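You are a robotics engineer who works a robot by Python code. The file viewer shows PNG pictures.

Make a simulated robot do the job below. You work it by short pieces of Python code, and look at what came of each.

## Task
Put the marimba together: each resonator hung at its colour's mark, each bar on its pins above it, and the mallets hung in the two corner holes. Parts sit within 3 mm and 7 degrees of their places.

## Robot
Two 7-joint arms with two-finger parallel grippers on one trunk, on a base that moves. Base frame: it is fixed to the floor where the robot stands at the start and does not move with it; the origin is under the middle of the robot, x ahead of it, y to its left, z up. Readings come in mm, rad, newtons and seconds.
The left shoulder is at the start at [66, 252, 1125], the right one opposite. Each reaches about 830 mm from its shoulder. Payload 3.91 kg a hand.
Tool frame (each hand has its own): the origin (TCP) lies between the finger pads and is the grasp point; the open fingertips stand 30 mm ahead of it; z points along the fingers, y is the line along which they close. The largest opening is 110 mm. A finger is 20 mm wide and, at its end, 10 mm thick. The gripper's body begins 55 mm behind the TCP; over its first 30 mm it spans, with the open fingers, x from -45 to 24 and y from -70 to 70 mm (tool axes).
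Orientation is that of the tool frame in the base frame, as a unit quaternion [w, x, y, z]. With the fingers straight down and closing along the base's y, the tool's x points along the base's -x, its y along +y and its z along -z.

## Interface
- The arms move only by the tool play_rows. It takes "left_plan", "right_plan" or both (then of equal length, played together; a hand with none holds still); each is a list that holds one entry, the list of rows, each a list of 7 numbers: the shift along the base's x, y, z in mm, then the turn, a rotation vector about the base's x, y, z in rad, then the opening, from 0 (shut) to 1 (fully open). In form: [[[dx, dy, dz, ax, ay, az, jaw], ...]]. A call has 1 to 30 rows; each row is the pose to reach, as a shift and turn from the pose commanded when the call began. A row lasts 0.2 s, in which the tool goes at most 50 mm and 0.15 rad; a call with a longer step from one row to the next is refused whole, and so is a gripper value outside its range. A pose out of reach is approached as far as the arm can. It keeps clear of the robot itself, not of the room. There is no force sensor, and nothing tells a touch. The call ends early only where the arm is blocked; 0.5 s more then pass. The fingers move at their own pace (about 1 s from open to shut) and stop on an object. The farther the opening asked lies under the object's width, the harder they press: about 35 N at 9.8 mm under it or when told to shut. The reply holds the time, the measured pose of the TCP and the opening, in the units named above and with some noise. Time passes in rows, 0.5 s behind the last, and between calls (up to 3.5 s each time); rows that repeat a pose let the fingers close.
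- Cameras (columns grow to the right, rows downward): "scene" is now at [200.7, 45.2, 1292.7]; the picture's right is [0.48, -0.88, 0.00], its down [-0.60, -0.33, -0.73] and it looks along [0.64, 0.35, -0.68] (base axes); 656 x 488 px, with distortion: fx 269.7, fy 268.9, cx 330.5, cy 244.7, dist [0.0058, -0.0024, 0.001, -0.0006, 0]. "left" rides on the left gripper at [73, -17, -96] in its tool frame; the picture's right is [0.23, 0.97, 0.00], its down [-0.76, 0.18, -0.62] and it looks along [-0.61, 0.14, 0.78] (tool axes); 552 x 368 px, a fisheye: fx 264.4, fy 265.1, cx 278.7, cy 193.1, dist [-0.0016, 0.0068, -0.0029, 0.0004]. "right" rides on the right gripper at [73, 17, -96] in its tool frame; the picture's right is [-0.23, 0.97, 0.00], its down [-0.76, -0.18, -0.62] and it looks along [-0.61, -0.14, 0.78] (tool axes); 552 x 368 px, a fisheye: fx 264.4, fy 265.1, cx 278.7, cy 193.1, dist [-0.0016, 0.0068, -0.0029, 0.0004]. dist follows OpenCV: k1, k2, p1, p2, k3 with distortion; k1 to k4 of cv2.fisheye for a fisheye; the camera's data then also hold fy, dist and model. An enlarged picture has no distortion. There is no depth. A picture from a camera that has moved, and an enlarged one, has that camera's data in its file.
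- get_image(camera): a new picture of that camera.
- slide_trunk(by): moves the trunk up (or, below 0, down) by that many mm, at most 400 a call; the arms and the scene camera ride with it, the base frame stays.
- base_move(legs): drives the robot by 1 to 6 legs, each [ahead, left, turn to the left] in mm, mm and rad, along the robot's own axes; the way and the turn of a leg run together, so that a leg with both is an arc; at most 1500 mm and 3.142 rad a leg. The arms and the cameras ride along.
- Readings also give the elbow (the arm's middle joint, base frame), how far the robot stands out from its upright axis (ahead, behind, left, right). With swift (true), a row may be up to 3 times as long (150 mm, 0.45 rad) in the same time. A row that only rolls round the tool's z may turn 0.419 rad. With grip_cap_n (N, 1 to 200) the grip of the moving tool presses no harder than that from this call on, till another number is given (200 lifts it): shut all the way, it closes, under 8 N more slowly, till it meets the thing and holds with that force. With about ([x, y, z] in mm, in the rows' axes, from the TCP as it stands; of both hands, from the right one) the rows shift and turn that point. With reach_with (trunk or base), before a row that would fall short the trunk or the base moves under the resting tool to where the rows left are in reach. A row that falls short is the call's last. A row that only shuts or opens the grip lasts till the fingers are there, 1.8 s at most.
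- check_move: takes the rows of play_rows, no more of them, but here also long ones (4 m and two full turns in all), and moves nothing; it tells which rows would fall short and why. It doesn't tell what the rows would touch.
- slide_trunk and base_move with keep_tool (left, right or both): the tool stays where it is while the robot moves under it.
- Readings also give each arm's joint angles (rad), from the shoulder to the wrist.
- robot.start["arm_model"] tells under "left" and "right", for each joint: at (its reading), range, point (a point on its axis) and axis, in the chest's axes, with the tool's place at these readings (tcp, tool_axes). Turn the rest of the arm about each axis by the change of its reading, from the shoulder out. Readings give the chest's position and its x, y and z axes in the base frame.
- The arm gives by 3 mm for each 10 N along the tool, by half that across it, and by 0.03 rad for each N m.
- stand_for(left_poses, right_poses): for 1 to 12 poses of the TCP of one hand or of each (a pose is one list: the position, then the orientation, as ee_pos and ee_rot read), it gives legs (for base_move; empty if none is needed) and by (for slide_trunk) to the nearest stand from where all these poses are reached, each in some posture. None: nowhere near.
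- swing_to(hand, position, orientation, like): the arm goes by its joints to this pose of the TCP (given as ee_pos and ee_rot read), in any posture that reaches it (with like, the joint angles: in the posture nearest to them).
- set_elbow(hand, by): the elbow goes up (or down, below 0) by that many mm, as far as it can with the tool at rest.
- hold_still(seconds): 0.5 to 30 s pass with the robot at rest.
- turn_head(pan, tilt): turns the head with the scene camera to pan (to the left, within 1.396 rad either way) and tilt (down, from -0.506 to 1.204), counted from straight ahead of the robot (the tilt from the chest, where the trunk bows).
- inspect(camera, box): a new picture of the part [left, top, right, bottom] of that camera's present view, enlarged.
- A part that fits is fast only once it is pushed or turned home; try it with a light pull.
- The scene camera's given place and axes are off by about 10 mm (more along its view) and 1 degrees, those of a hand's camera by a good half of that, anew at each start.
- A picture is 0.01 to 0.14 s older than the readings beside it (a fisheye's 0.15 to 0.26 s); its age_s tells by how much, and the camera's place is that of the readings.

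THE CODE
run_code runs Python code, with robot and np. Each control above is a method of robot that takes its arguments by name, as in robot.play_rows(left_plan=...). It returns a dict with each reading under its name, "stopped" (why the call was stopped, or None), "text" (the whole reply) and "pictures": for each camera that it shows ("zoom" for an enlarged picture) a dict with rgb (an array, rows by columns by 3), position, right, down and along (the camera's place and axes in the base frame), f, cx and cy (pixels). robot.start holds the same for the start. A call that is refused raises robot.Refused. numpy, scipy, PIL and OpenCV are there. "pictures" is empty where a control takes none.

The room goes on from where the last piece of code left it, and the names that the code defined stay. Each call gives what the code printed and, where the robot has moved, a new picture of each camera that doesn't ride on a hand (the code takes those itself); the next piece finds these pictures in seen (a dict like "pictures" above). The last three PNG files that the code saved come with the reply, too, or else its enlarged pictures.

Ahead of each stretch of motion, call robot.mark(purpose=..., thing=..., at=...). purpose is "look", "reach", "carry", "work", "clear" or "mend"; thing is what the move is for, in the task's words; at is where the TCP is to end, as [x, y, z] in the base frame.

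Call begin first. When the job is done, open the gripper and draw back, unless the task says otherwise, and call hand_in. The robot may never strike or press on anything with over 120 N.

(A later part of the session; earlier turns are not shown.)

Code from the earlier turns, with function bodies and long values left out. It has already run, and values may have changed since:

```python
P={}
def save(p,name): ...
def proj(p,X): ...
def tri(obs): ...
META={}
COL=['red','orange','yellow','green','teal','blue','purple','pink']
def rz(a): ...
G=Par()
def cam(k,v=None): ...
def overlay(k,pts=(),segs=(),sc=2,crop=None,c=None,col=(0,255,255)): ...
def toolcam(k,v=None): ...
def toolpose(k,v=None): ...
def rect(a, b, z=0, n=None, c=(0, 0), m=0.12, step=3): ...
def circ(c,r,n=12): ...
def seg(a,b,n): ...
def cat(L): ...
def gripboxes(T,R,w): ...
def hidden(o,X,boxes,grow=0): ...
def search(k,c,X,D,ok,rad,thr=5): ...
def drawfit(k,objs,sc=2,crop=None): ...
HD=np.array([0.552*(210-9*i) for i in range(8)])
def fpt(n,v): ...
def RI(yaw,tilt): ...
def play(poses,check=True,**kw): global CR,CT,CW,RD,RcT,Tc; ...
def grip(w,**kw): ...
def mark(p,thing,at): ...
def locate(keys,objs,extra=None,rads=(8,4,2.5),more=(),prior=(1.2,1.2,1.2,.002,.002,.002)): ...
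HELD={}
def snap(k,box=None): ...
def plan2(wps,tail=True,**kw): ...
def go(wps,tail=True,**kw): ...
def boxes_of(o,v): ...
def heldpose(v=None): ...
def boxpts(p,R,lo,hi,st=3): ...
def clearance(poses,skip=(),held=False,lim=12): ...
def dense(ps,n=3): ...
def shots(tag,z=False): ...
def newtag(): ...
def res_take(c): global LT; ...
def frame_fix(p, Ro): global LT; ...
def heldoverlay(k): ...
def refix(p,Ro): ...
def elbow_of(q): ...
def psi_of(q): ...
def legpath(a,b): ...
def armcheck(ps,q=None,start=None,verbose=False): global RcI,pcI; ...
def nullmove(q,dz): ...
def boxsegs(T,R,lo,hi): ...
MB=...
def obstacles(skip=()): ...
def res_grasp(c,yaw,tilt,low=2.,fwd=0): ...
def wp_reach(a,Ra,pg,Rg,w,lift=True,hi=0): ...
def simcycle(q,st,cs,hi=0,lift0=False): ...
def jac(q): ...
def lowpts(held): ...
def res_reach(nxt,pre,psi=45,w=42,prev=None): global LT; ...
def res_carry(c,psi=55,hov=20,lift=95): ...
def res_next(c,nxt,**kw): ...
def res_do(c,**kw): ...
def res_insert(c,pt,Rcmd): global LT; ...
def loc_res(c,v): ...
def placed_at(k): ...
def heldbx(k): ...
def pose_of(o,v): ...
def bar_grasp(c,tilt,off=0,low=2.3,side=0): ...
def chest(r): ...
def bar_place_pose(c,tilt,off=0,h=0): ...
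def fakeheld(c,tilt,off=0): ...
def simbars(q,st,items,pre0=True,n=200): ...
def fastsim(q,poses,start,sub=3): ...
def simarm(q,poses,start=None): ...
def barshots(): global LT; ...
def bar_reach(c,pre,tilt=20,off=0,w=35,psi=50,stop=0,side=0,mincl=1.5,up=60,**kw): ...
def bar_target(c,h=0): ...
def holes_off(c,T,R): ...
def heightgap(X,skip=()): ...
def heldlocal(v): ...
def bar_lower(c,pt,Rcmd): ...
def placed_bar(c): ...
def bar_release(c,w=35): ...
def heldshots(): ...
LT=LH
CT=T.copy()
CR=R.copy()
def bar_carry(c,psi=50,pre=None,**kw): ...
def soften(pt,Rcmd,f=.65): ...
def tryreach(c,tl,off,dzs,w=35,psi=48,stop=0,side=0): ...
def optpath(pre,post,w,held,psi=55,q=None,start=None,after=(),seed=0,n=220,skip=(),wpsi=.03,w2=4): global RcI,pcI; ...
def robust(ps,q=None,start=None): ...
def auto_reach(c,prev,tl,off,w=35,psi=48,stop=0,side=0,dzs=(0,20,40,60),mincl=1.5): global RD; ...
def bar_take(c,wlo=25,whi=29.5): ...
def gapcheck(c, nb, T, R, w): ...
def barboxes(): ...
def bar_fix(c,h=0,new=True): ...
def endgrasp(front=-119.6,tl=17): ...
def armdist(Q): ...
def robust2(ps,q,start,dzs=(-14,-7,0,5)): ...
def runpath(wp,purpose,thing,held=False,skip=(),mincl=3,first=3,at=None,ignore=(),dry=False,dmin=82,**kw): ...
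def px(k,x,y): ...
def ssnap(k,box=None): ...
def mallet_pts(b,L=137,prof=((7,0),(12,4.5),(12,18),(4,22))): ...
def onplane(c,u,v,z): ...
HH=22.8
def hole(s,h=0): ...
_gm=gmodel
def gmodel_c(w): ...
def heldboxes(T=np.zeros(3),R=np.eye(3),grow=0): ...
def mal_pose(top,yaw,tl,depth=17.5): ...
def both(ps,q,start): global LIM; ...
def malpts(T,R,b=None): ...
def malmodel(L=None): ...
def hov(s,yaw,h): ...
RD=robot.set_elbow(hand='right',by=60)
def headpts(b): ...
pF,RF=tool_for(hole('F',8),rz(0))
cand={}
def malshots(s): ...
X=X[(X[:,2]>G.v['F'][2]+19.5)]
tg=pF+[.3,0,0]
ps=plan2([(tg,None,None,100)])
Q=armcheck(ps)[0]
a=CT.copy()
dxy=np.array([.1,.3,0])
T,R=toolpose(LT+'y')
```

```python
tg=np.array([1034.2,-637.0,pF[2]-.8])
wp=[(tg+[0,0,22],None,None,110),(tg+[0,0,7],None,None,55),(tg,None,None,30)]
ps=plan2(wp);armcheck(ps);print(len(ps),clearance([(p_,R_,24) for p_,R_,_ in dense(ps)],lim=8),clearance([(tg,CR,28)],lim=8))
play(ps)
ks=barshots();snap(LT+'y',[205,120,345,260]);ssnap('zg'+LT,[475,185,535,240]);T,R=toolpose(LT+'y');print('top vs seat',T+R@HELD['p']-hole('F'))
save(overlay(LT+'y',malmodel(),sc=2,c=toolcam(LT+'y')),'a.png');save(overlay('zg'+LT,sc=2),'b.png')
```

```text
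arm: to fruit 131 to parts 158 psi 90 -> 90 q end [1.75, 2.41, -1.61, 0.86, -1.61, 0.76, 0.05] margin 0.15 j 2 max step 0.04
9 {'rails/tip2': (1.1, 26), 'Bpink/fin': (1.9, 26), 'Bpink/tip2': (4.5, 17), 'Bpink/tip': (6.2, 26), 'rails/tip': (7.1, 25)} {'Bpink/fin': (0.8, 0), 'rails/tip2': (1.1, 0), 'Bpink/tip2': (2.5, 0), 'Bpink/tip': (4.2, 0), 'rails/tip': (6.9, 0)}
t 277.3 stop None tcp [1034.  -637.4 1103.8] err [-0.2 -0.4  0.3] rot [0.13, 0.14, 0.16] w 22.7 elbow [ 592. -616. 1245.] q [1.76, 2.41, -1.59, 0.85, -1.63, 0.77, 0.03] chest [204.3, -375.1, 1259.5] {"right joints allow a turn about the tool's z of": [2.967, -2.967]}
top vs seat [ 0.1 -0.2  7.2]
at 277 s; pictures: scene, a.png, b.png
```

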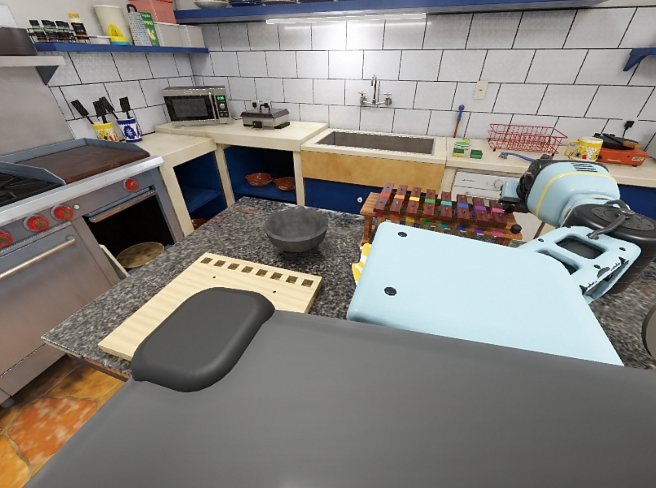

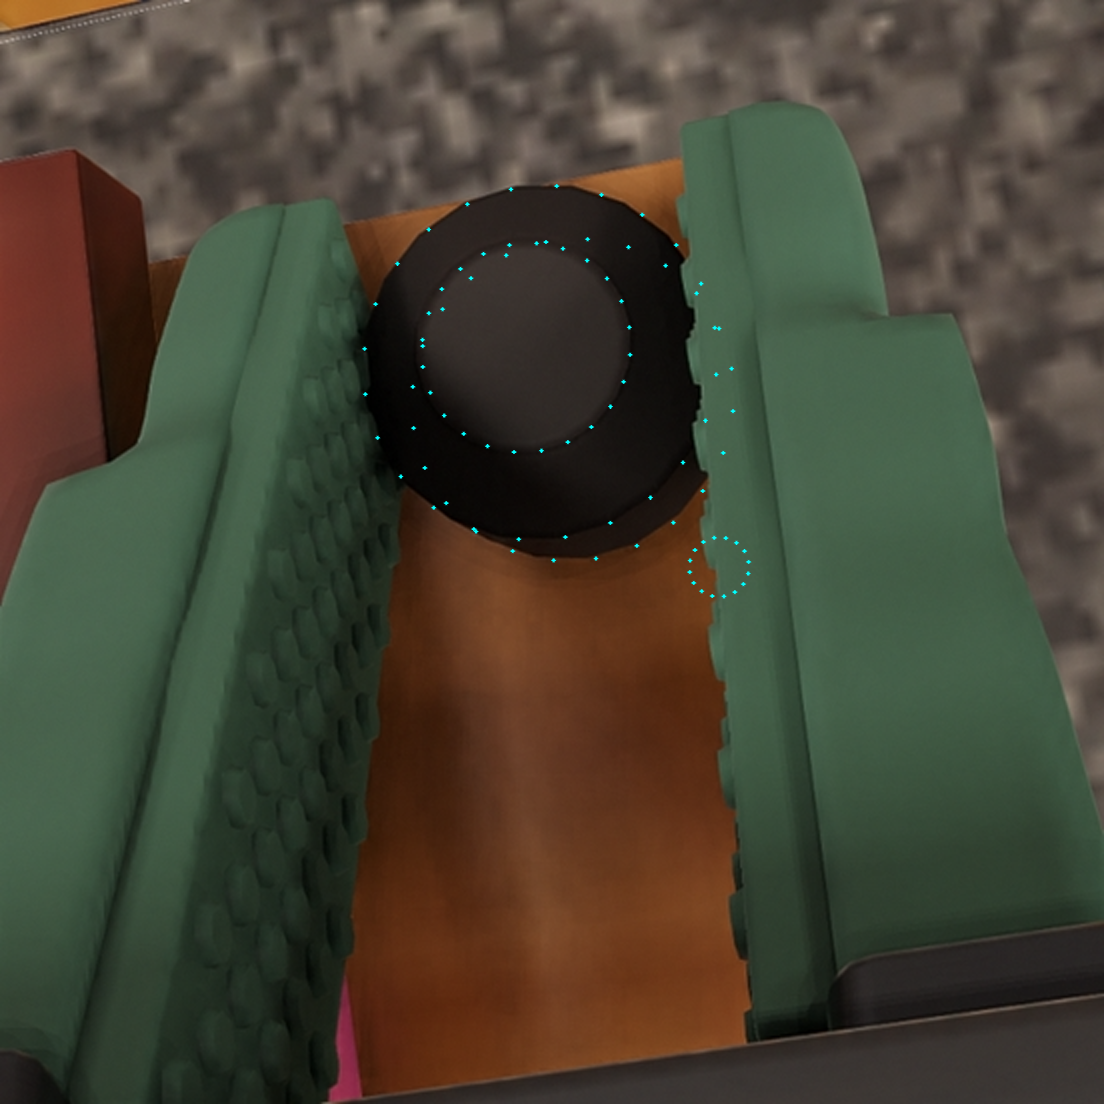

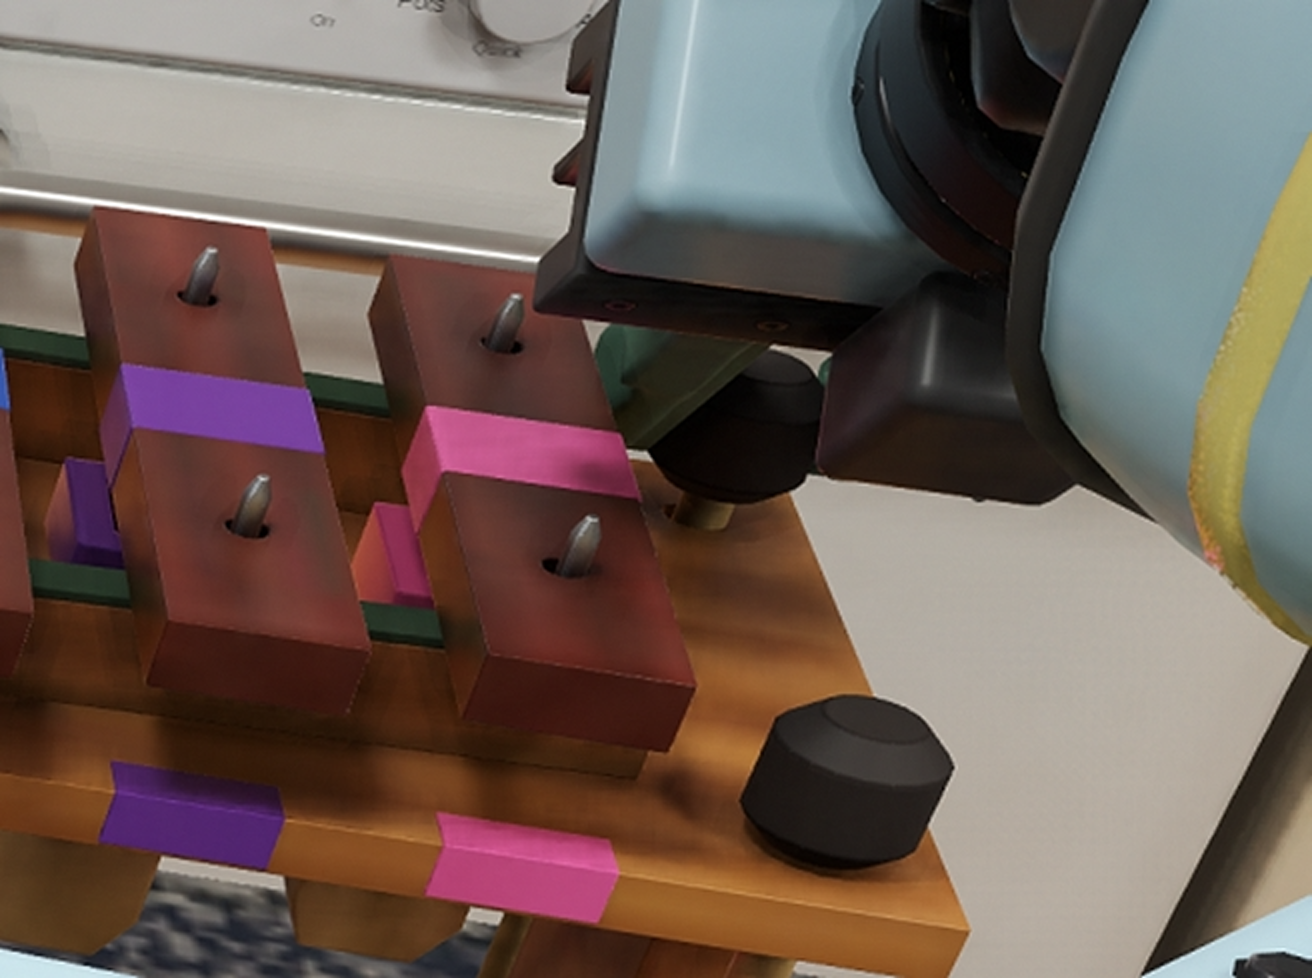

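```python
a=CT.copy();wr=28.5
wp=[(a+[-2,0,22],None,wr,70),(a+[-12,3,55],None,wr,180),(np.array([945.,-520,1275]),RI(0,28),110,200)]
ps=plan2(wp,start=(CT,CR,wr));Q,dm,dl,mg=armcheck(ps);both(ps,np.array(RD['right_joint angles']),(CT,CR));print(len(ps),armdist(Q),clearance(dense(ps),lim=8))
for p_,q_ in zip(ps,Q): print(p_[0].round(),round(p_[2]),q_.round(2).tolist(),round(psi_of(q_)))
assert mg.min()>.04 and dm>120 and np.abs(np.diff(Q,axis=0)).max()<.2
mark('clear','mallet',wp[-1][0]);grip(wr)
snap('rrel',[205,120,345,260]);ssnap('zrel',[475,185,535,240])
save(P['rrel']['rgb'],'a.png');save(overlay('zrel',sc=2),'b.png')
```

```text
arm: to fruit 131 to parts 162 psi 91 -> 81 q end [1.26, 2.51, -1.22, 1.22, -1.44, 1.3, 0.41] margin 0.05 j 2 max step 0.1
  LIM 0.052  (dz,psi,q2min,step,q6min,fruit) [(-10, 87, 2.42, 0.1, 0.81, 123), (0, 81, 2.42, 0.1, 0.77, 131), (5, 81, 2.42, 0.11, 0.75, 135)]
  LIM 0.025  (dz,psi,q2min,step,q6min,fruit) [(-10, 87, 2.42, 0.1, 0.81, 123), (0, 81, 2.42, 0.1, 0.77, 131), (5, 78, 2.42, 0.1, 0.75, 135)]
  LIM 0.0  (dz,psi,q2min,step,q6min,fruit) [(-10, 87, 2.42, 0.1, 0.81, 123), (0, 81, 2.42, 0.1, 0.77, 131), (5, 78, 2.42, 0.1, 0.75, 135)]
10 [131, 136, 146, 157, 165, 171, 174, 177, 177, 177] {'Bpink/tip2': (2.3, 4), 'rails/tip2': (3.8, 1), 'Bpink/tip': (3.9, 2), 'Bpink/fin': (4.1, 2), 'rails/tip': (6.5, 2)}
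[1034. -637. 1108.] 28 [1.75, 2.42, -1.59, 0.87, -1.64, 0.77, 0.05] 91
[1032. -637. 1120.] 28 [1.73, 2.42, -1.57, 0.88, -1.63, 0.79, 0.06] 91
[1026. -635. 1144.] 28 [1.67, 2.45, -1.53, 0.93, -1.62, 0.82, 0.09] 90
[1013. -621. 1172.] 38 [1.59, 2.48, -1.48, 1.02, -1.61, 0.89, 0.17] 88
[ 997. -597. 1196.] 55 [1.51, 2.5, -1.43, 1.11, -1.59, 0.98, 0.25] 86
[ 981. -573. 1220.] 72 [1.43, 2.51, -1.37, 1.17, -1.55, 1.08, 0.31] 84
[ 965. -550. 1245.] 89 [1.35, 2.51, -1.31, 1.2, -1.51, 1.18, 0.36] 83
[ 950. -528. 1267.] 106 [1.28, 2.51, -1.24, 1.22, -1.46, 1.27, 0.4] 82
[ 945. -521. 1274.] 110 [1.26, 2.51, -1.22, 1.22, -1.44, 1.3, 0.41] 81
[ 945. -520. 1275.] 110 [1.26, 2.51, -1.22, 1.22, -1.44, 1.3, 0.41] 81
t 278.1 stop None tcp [1034.7 -635.2 1103.6] err [0.5 1.8 0.1] rot [0.13, 0.14, 0.16] w 28.3 elbow [ 593. -620. 1244.] q [1.76, 2.41, -1.59, 0.85, -1.63, 0.77, 0.04] chest [204.1, -374.9, 1259.5] {"right joints allow a turn about the tool's z of": [2.967, -2.967]}
at 278 s; pictures: scene, a.png, b.png
```

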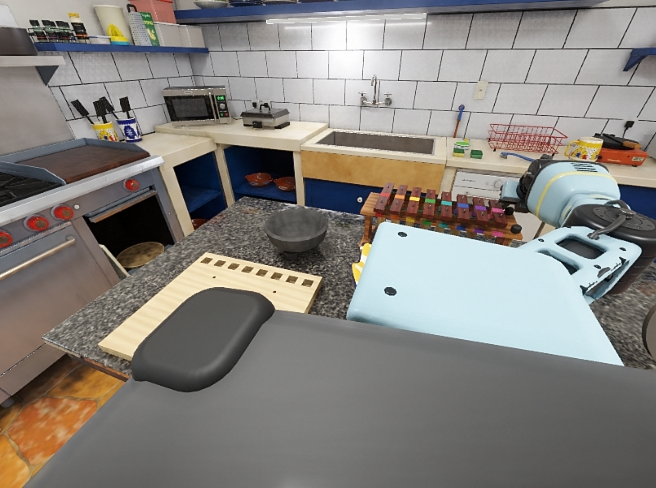

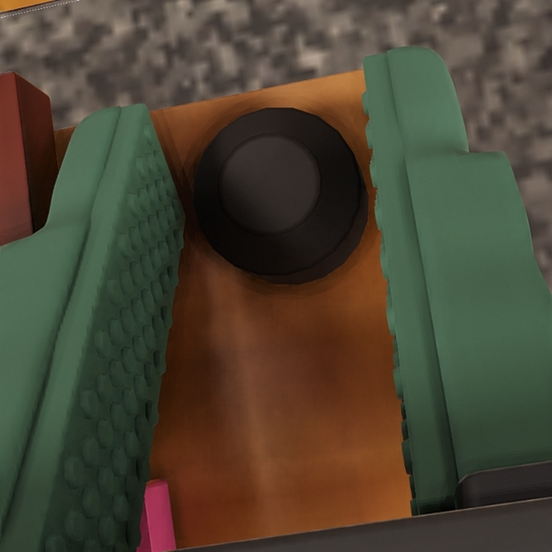

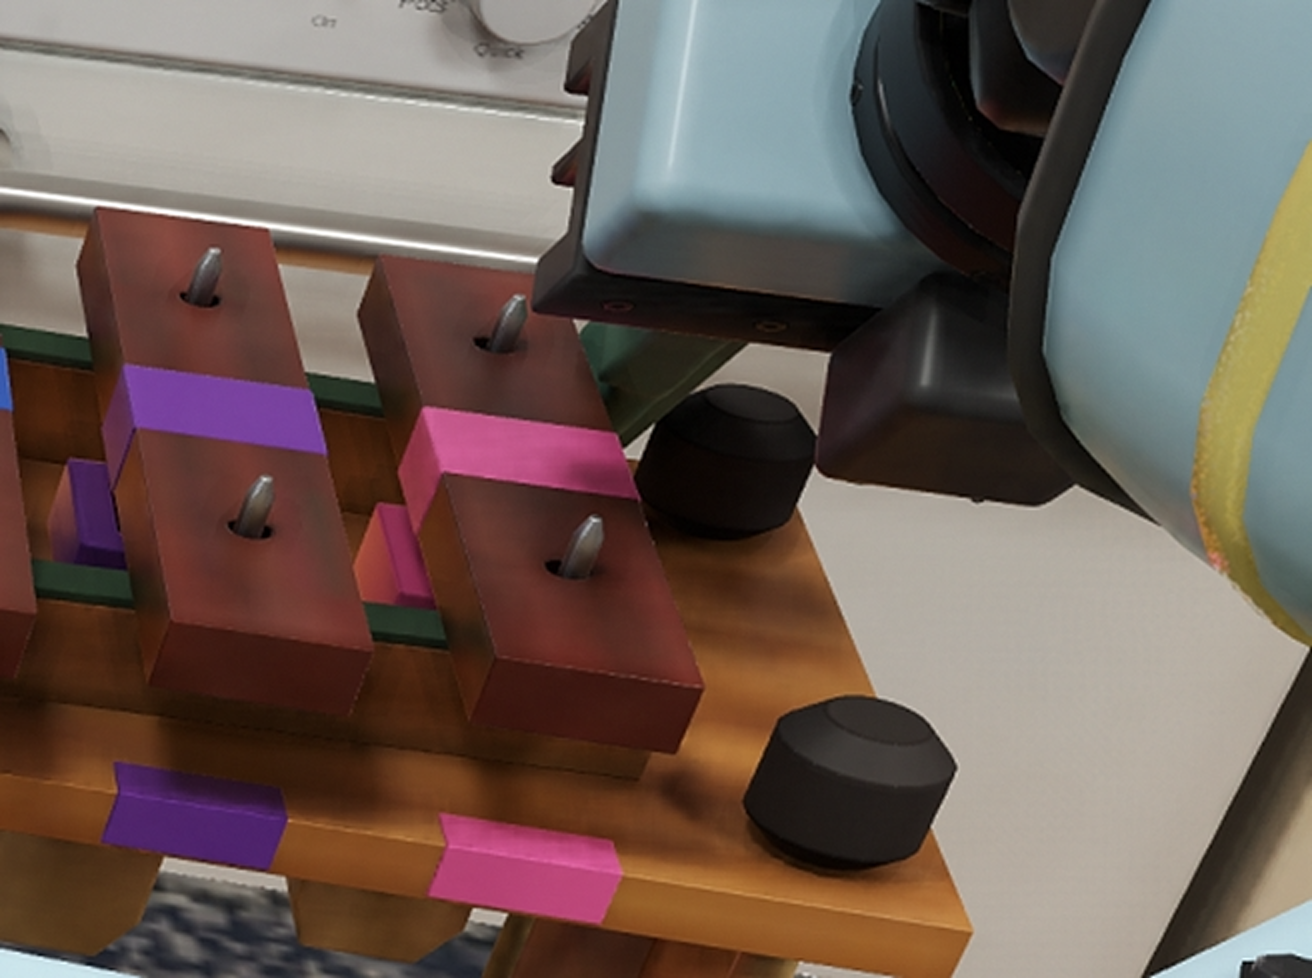

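```python
wp=[(a+[0,-1.1,1.5],None,wr,10),(a+[-1,-1.5,24],None,wr,60),(a+[-12,1,55],None,wr,180),(np.array([945.,-520,1275]),RI(0,28),110,200)]
ps=plan2(wp);Q,dm,dl,mg=armcheck(ps);assert mg.min()>.04 and dm>120
play(ps);HELD.clear();HELD.update(o='ML',p=np.zeros(3),R=np.eye(3),len=141)
hF=fpt('mh_F',G.v);MB['F']=(hF-[0,0,5],hF+[0,0,HH])
snap('rfin');snap('rfinA',[20,30,300,260]);snap('rfinB',[200,20,440,240]);ssnap('sfin')
save(overlay('rfin',sc=2),'a.png');save(overlay('rfinA',sc=2),'b.png');save(overlay('rfinB',sc=2),'c.png')
```

```text
arm: to fruit 129 to parts 159 psi 91 -> 81 q end [1.26, 2.51, -1.22, 1.22, -1.44, 1.3, 0.41] margin 0.05 j 2 max step 0.1
t 280.7 stop None tcp [ 945.5 -518.8 1275.8] err [0.5 1.2 0.8] rot [0.41, 0.24, 0.09] w 109.9 elbow [ 569. -609. 1377.] q [1.25, 2.51, -1.22, 1.22, -1.42, 1.3, 0.4] chest [206.2, -376.0, 1259.3] {"right joints allow a turn about the tool's z of": [2.618, -3.316]}
at 281 s; pictures: scene, a.png, b.png, c.png
```

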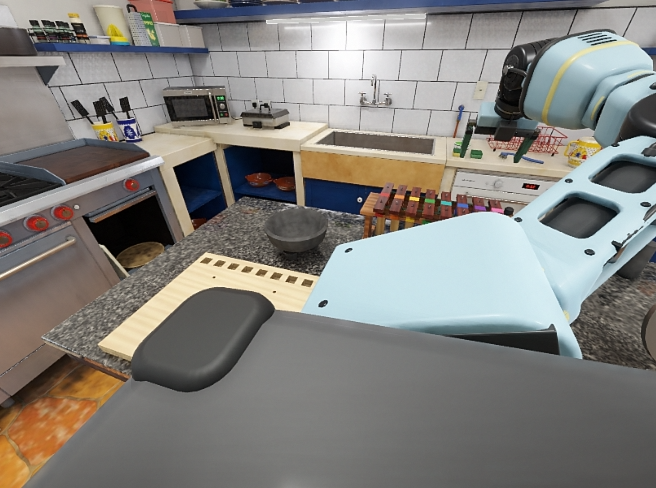

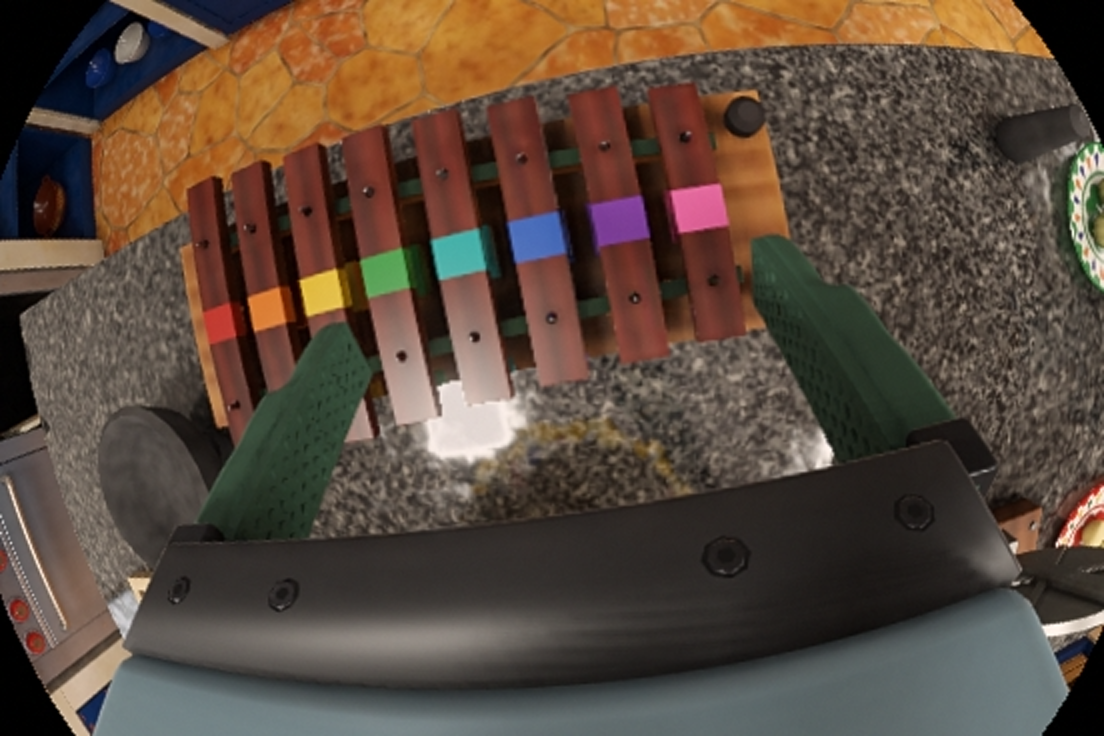

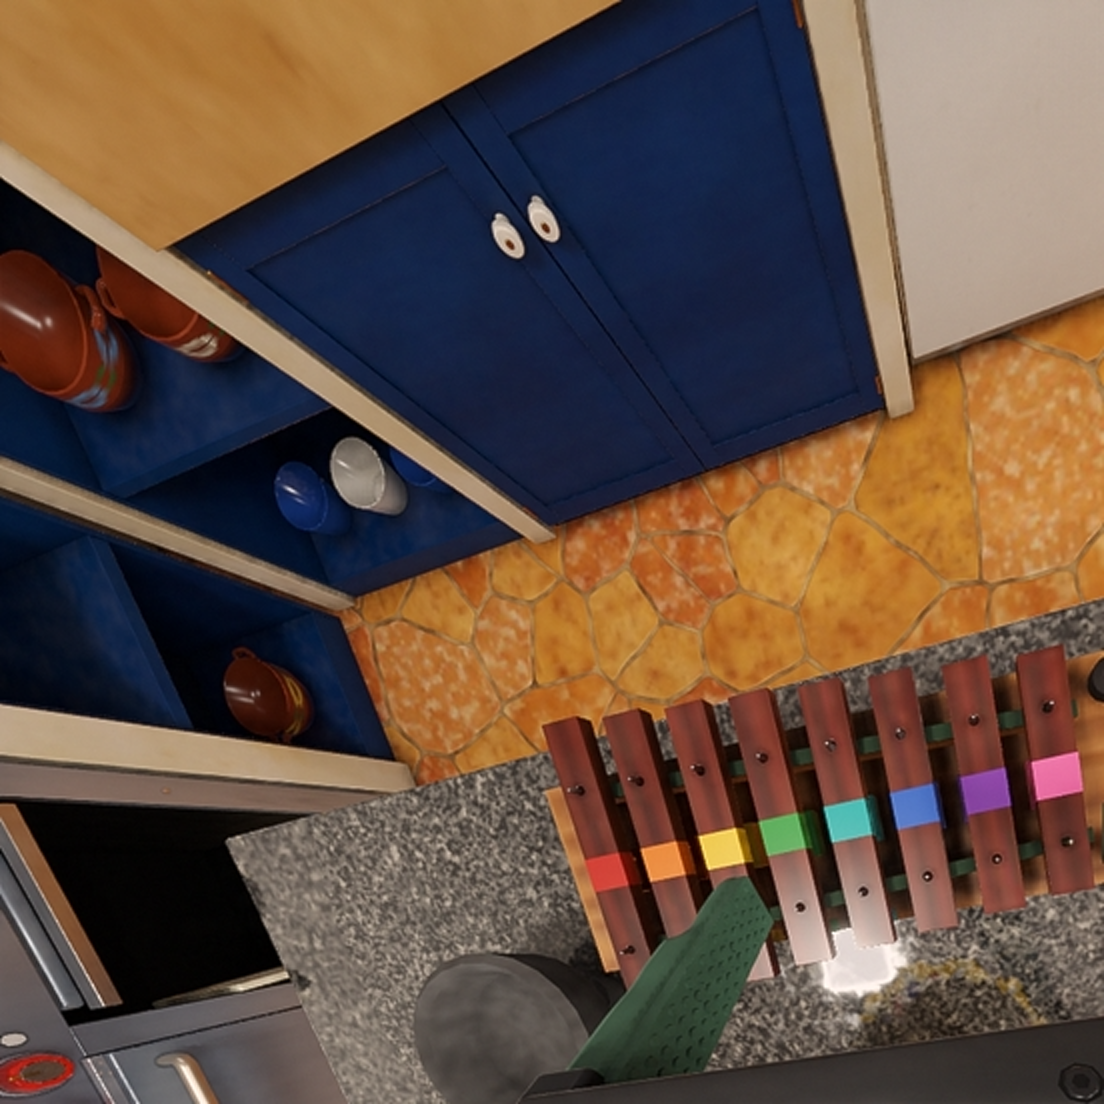

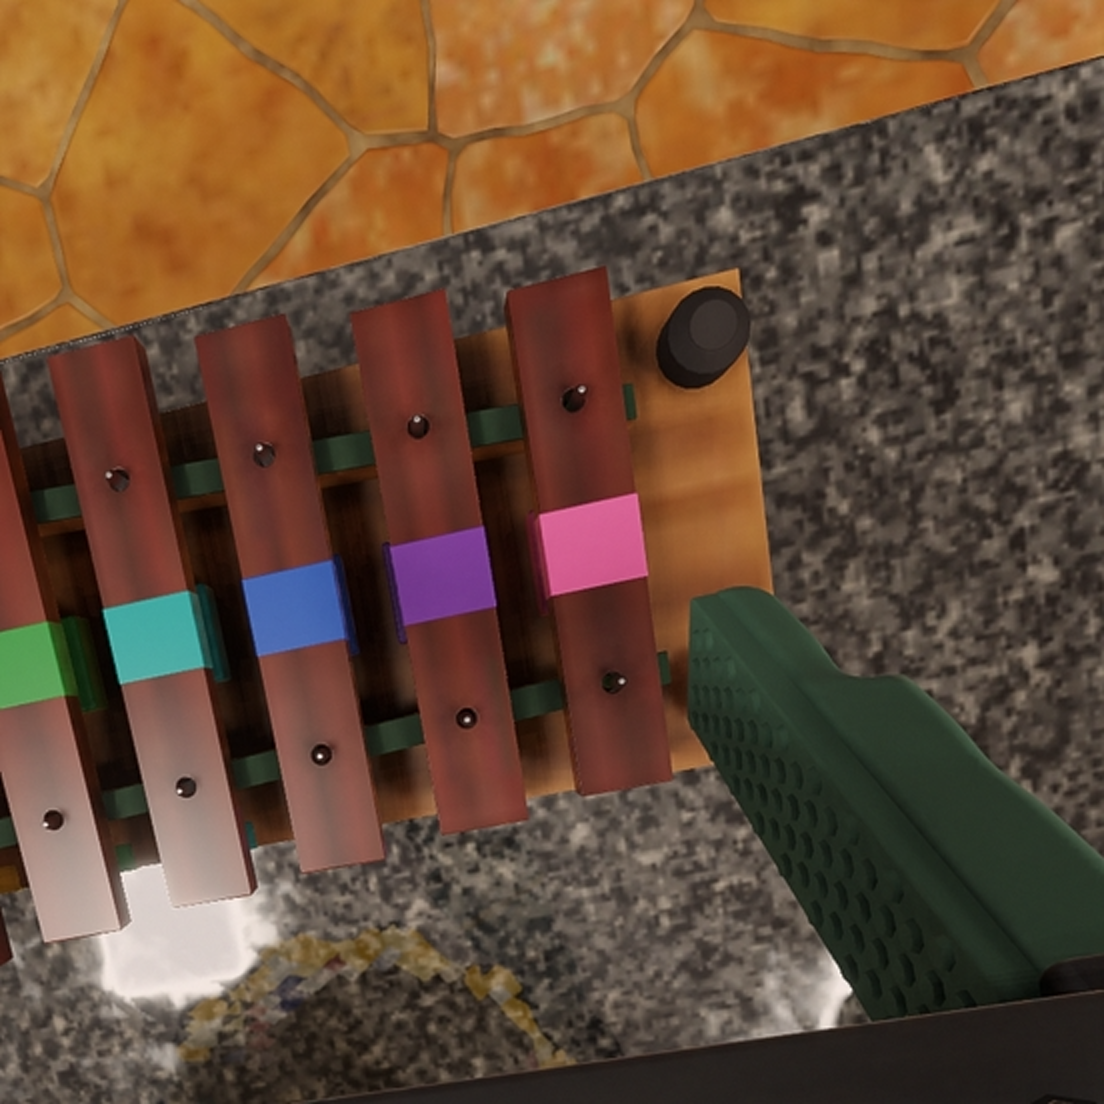

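```python
snap('rf1',[80,70,220,230]);snap('rf2',[170,45,300,215]);snap('rf3',[270,35,400,190]);ssnap('zf1',[355,172,445,232]);ssnap('zf2',[430,178,520,228])
ks=['rf1','rf2','rf3']
T,R=locate(ks,['F'],extra=barboxes()+gripboxes(CT,CR,110)+[(b,np.eye(3),[-14,-14,-25],[14,14,2]) for a_,b in MB.values()])
gb=gripboxes(T,R,110)
for c in COL:
    i=COL.index(c);L=210-9*i;p0,R0b=bar_target(c);d=HD[i]/2
    X,D=cat([rect(L,28,0,(30,6),m=.06),circ([d,0,0],3.1,12),circ([-d,0,0],3.1,12),seg([12,-14,.1],[12,14,.1],6),seg([-12,-14,.1],[-12,14,.1],6)])
    x=np.zeros(3)
    from scipy.optimize import least_squares
    W=lambda x:X@(R0b@rz(x[2])).T+p0+[x[0],x[1],0]
    for rad in(5,3,2):
        ms={k:search(k,cam(k),W(x),D@R0b.T,~hidden(cam(k)['position'],W(x),gb,1),rad*max(1,P[k]['f']/900)) for k in ks}
        f=lambda x:np.concatenate([((proj(cam(k),W(x)[m_[0]])-m_[1])*m_[2]).sum(1) for k,m_ in ms.items() if len(m_[0])])
        x=least_squares(f,x,loss='soft_l1',x_scale=[1,1,.01]).x
    print(c,'off mm',x[:2].round(1).tolist(),'turn deg',round(np.degrees(x[2]),2),'n',len(f(x)),'med px',round(np.median(np.abs(f(x))),2))
tops=np.vstack([np.array([[sx*(210-9*i)/2,sy*14,0] for sx in(1,-1) for sy in(1,-1)])@bar_target(c)[1].T+bar_target(c)[0] for i,c in enumerate(COL)]+[fpt(f'pin_{c}_{s}',G.v)[None] for c in COL for s in 'FN'])
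save(overlay('zf1',tops,sc=2),'a.png');save(overlay('zf2',np.vstack([tops,headpts(hole('F'))]),sc=2),'b.png');save(overlay('rf3',np.vstack([tops,headpts(hole('F'))]),sc=2),'c.png')
```

```text
seen 79 med 0.43 tool [ 945.5 -521.2 1273.9] vs cmd [ 0.5 -1.2 -1.1] [0.19, 0.05, 0.0] g [ 0.9 -0.4  0.8] [0.23, 0.16, 0.1]
red off mm [0.2, -0.4] turn deg -0.54 n 74 med px 0.13
orange off mm [-0.6, -0.2] turn deg -0.6 n 72 med px 0.15
yellow off mm [-0.7, 0.1] turn deg -0.47 n 107 med px 0.23
green off mm [0.5, 0.2] turn deg -0.06 n 214 med px 0.25
teal off mm [0.4, -0.9] turn deg -0.22 n 137 med px 0.34
blue off mm [0.2, -0.7] turn deg -0.41 n 192 med px 0.56
purple off mm [0.3, -1.1] turn deg 0.12 n 194 med px 0.35
pink off mm [0.2, 0.2] turn deg 0.19 n 106 med px 0.53
at 281 s; pictures: a.png, b.png, c.png
```

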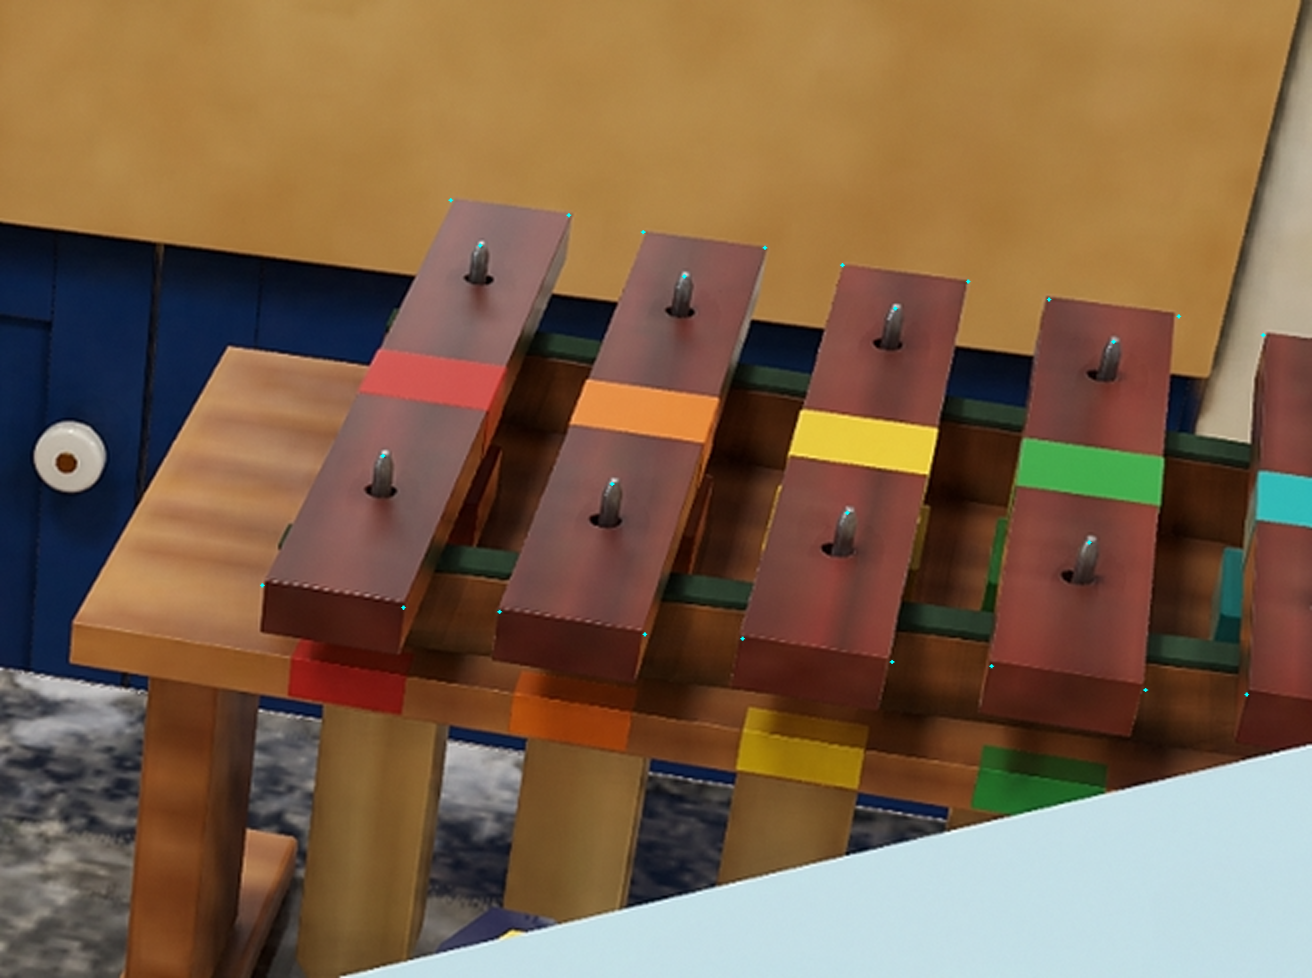

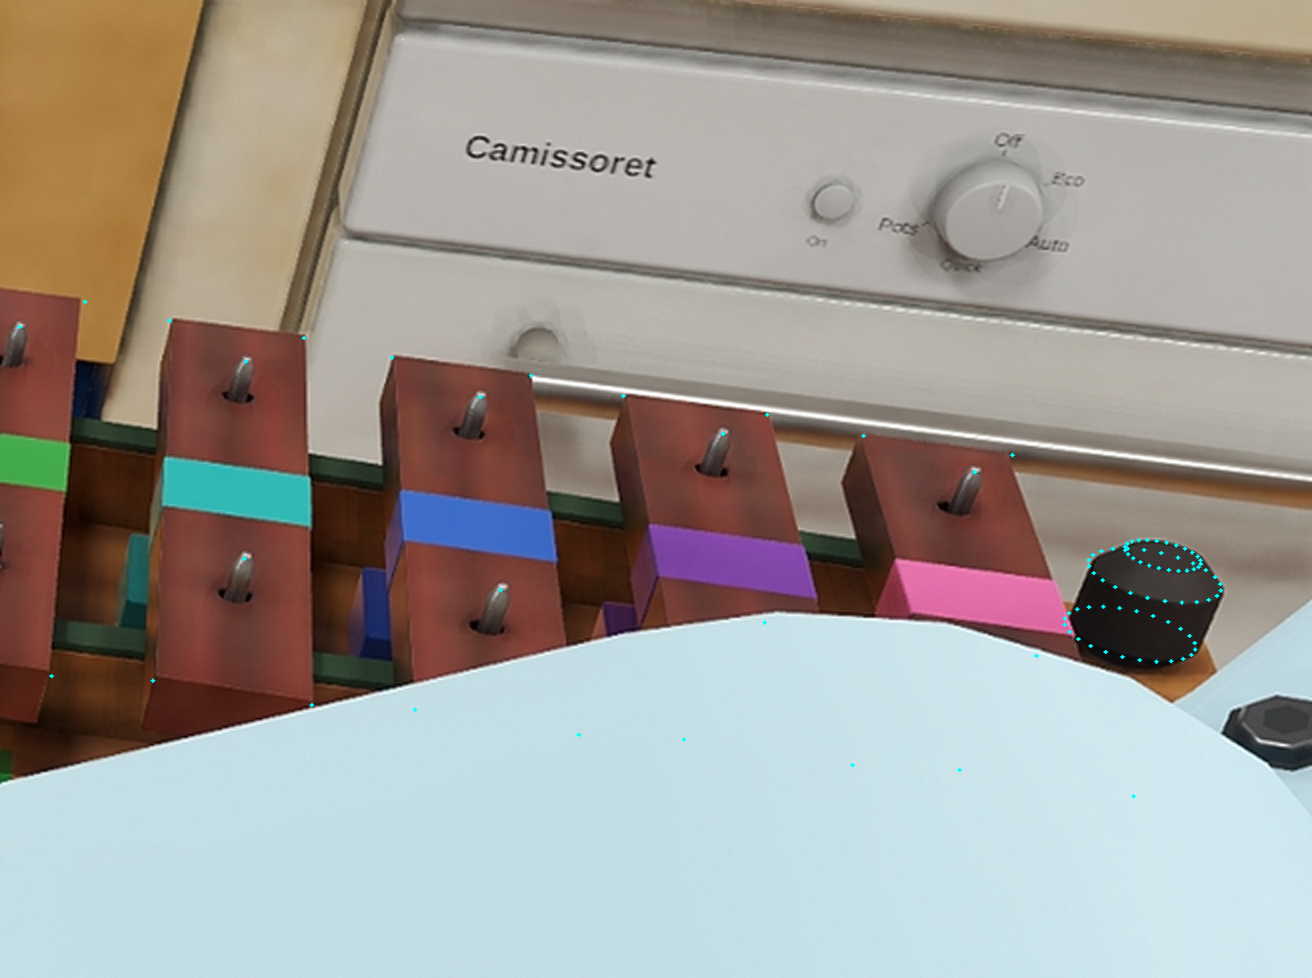

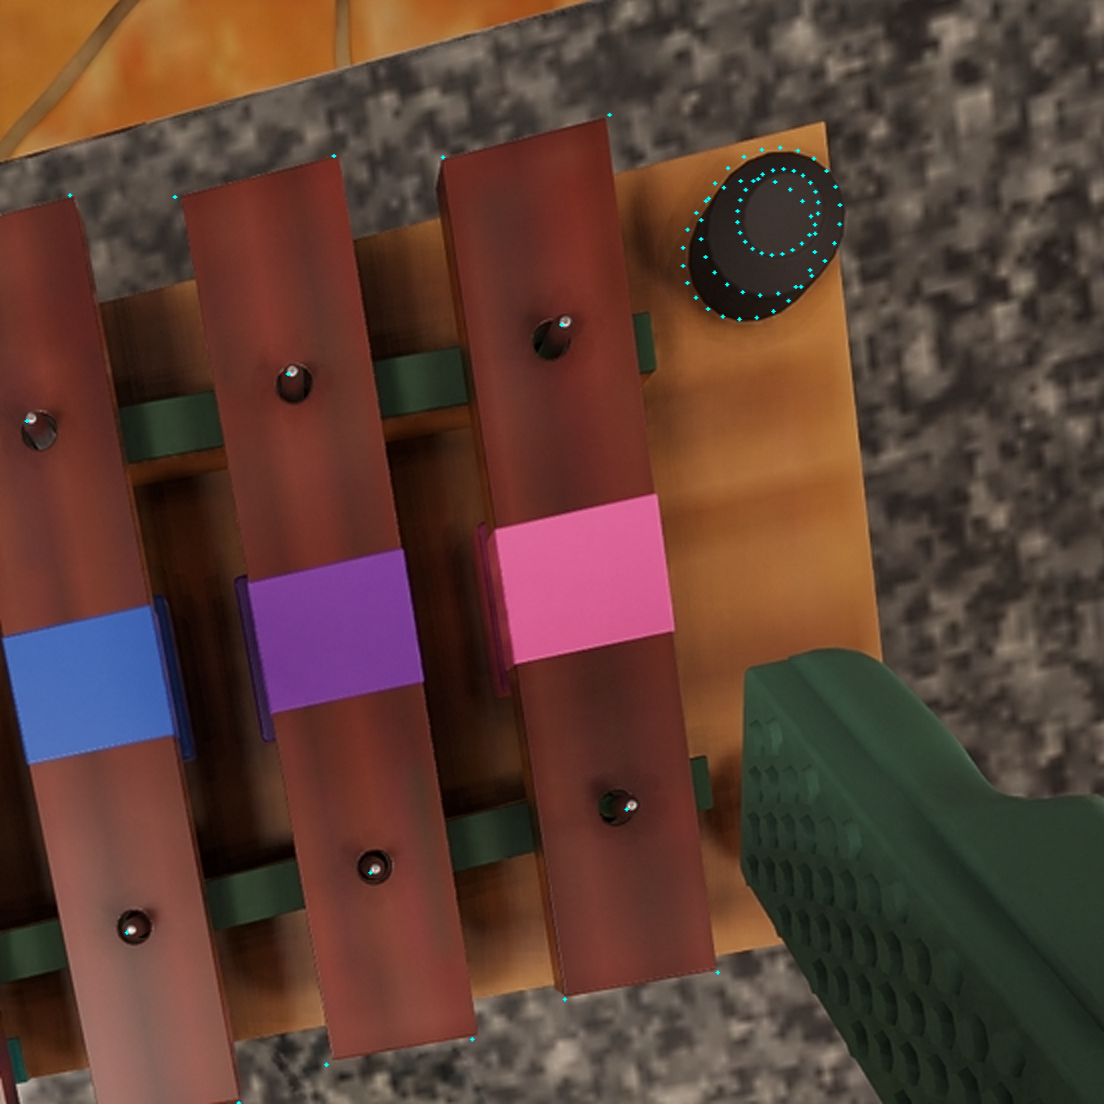

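```python
tips=[]
for a1,a2 in[((278,450),(332,449)),((302,408),(352,407)),((372,378),(405,380)),((553,380),(555,379)),((650,405),(627,401)),((291,486),(341,486)),((375,548),(400,535))]:
    X,e=tri([(cam('s1'),*px('s1',*a1)),(cam('s2'),*px('s2',*a2))]);tips.append(X);print(X.round(),e)
kk=[k for k in META if k.endswith('w') and abs(META[k]['t']-256.3)<.1][0]
save(overlay(kk,tips,sc=4,crop=(40,350,260,470),col=(255,0,255)),'a.png');save(overlay('zf1',tips,sc=2,col=(255,0,255)),'b.png')
d=np.abs(P['sfin']['rgb'].astype(int)-P['s4']['rgb']).sum(2);save(np.hstack([P['s4']['rgb'],P['sfin']['rgb']]),'c.png')
```

```text
[ 704. -280. 1095.] [1.1, 1.1]
[ 771. -326. 1098.] [1.3, 1.3]
[ 779. -389. 1113.] [0.5, 0.5]
[ 746. -546. 1102.] [0.7, 0.7]
[ 682. -592. 1096.] [1.4, 1.4]
[ 636. -262. 1100.] [1.0, 1.0]
[ 583. -295. 1076.] [0.8, 0.8]
at 281 s; pictures: a.png, b.png, c.png
```

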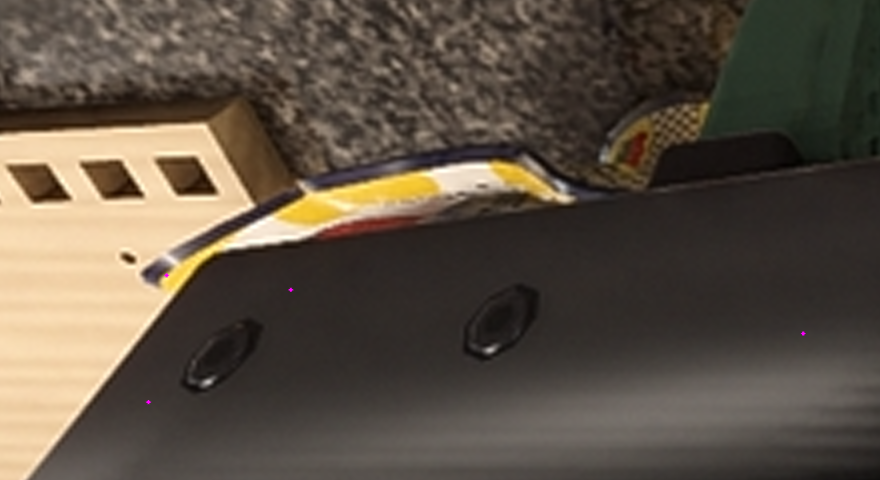

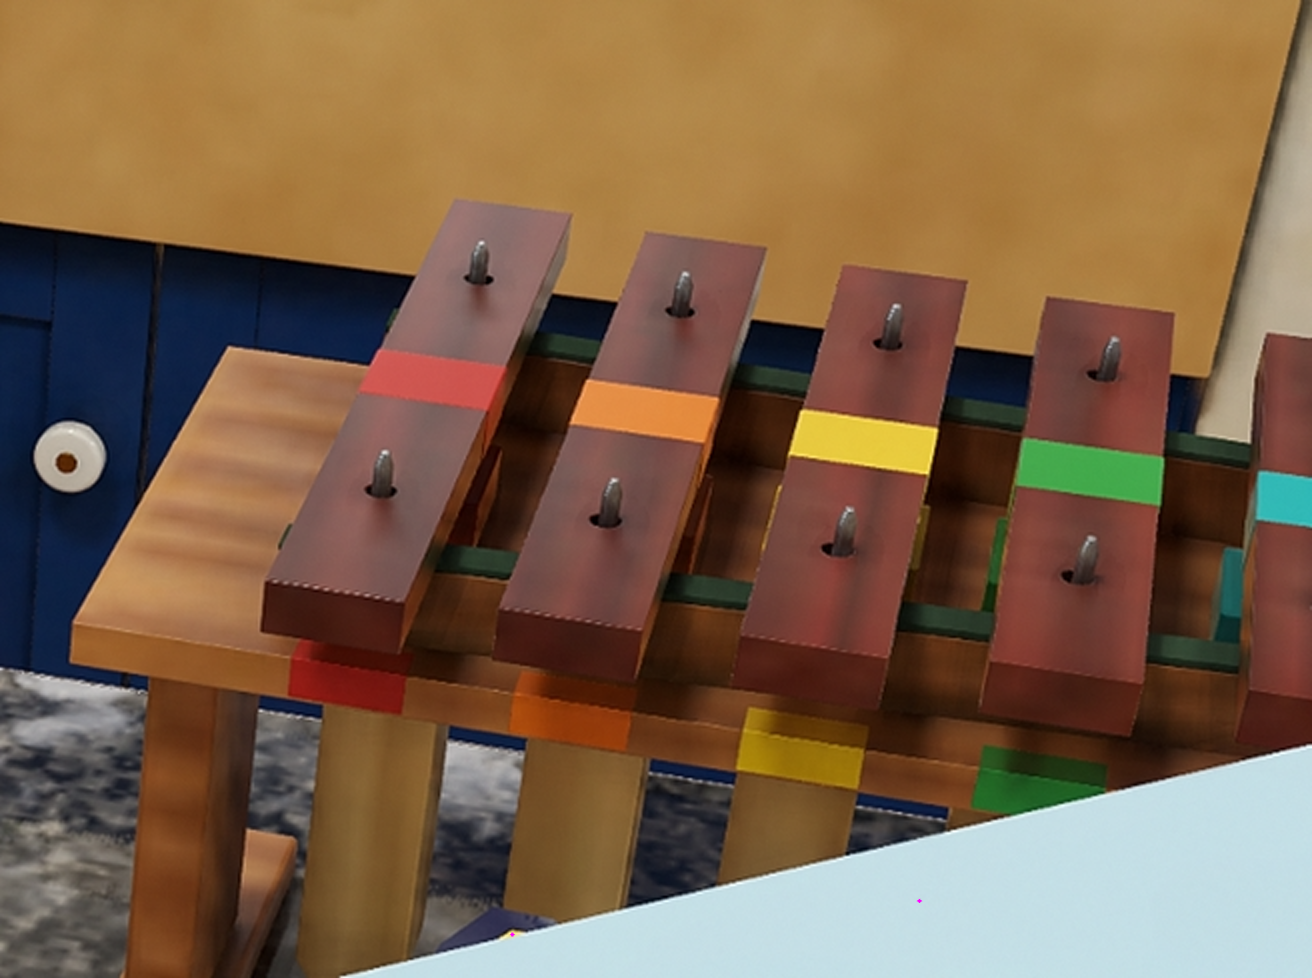

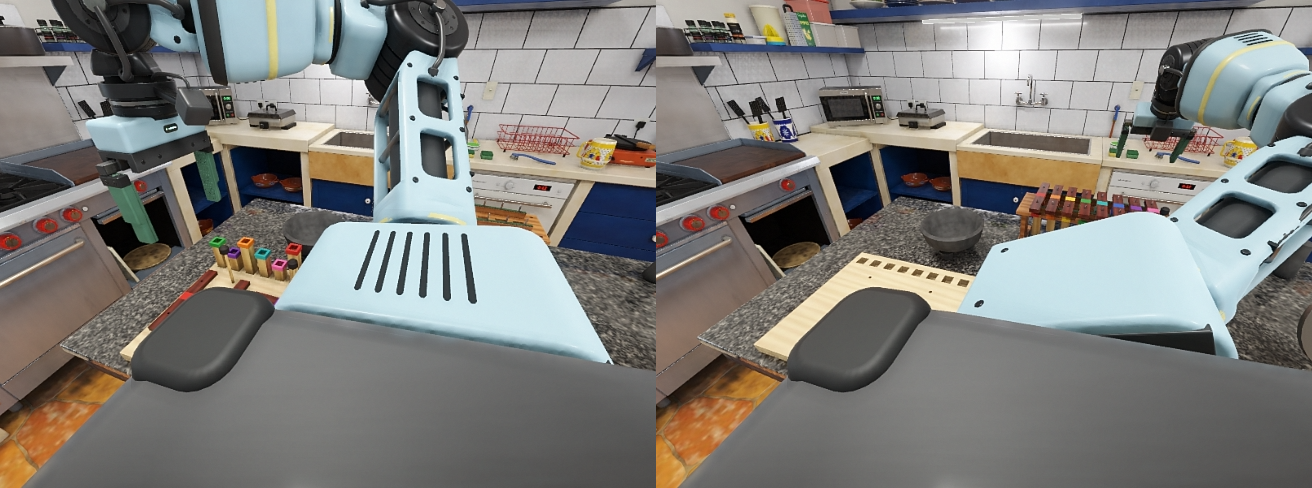

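Request:
hand_in()

```text
Handed in.
```

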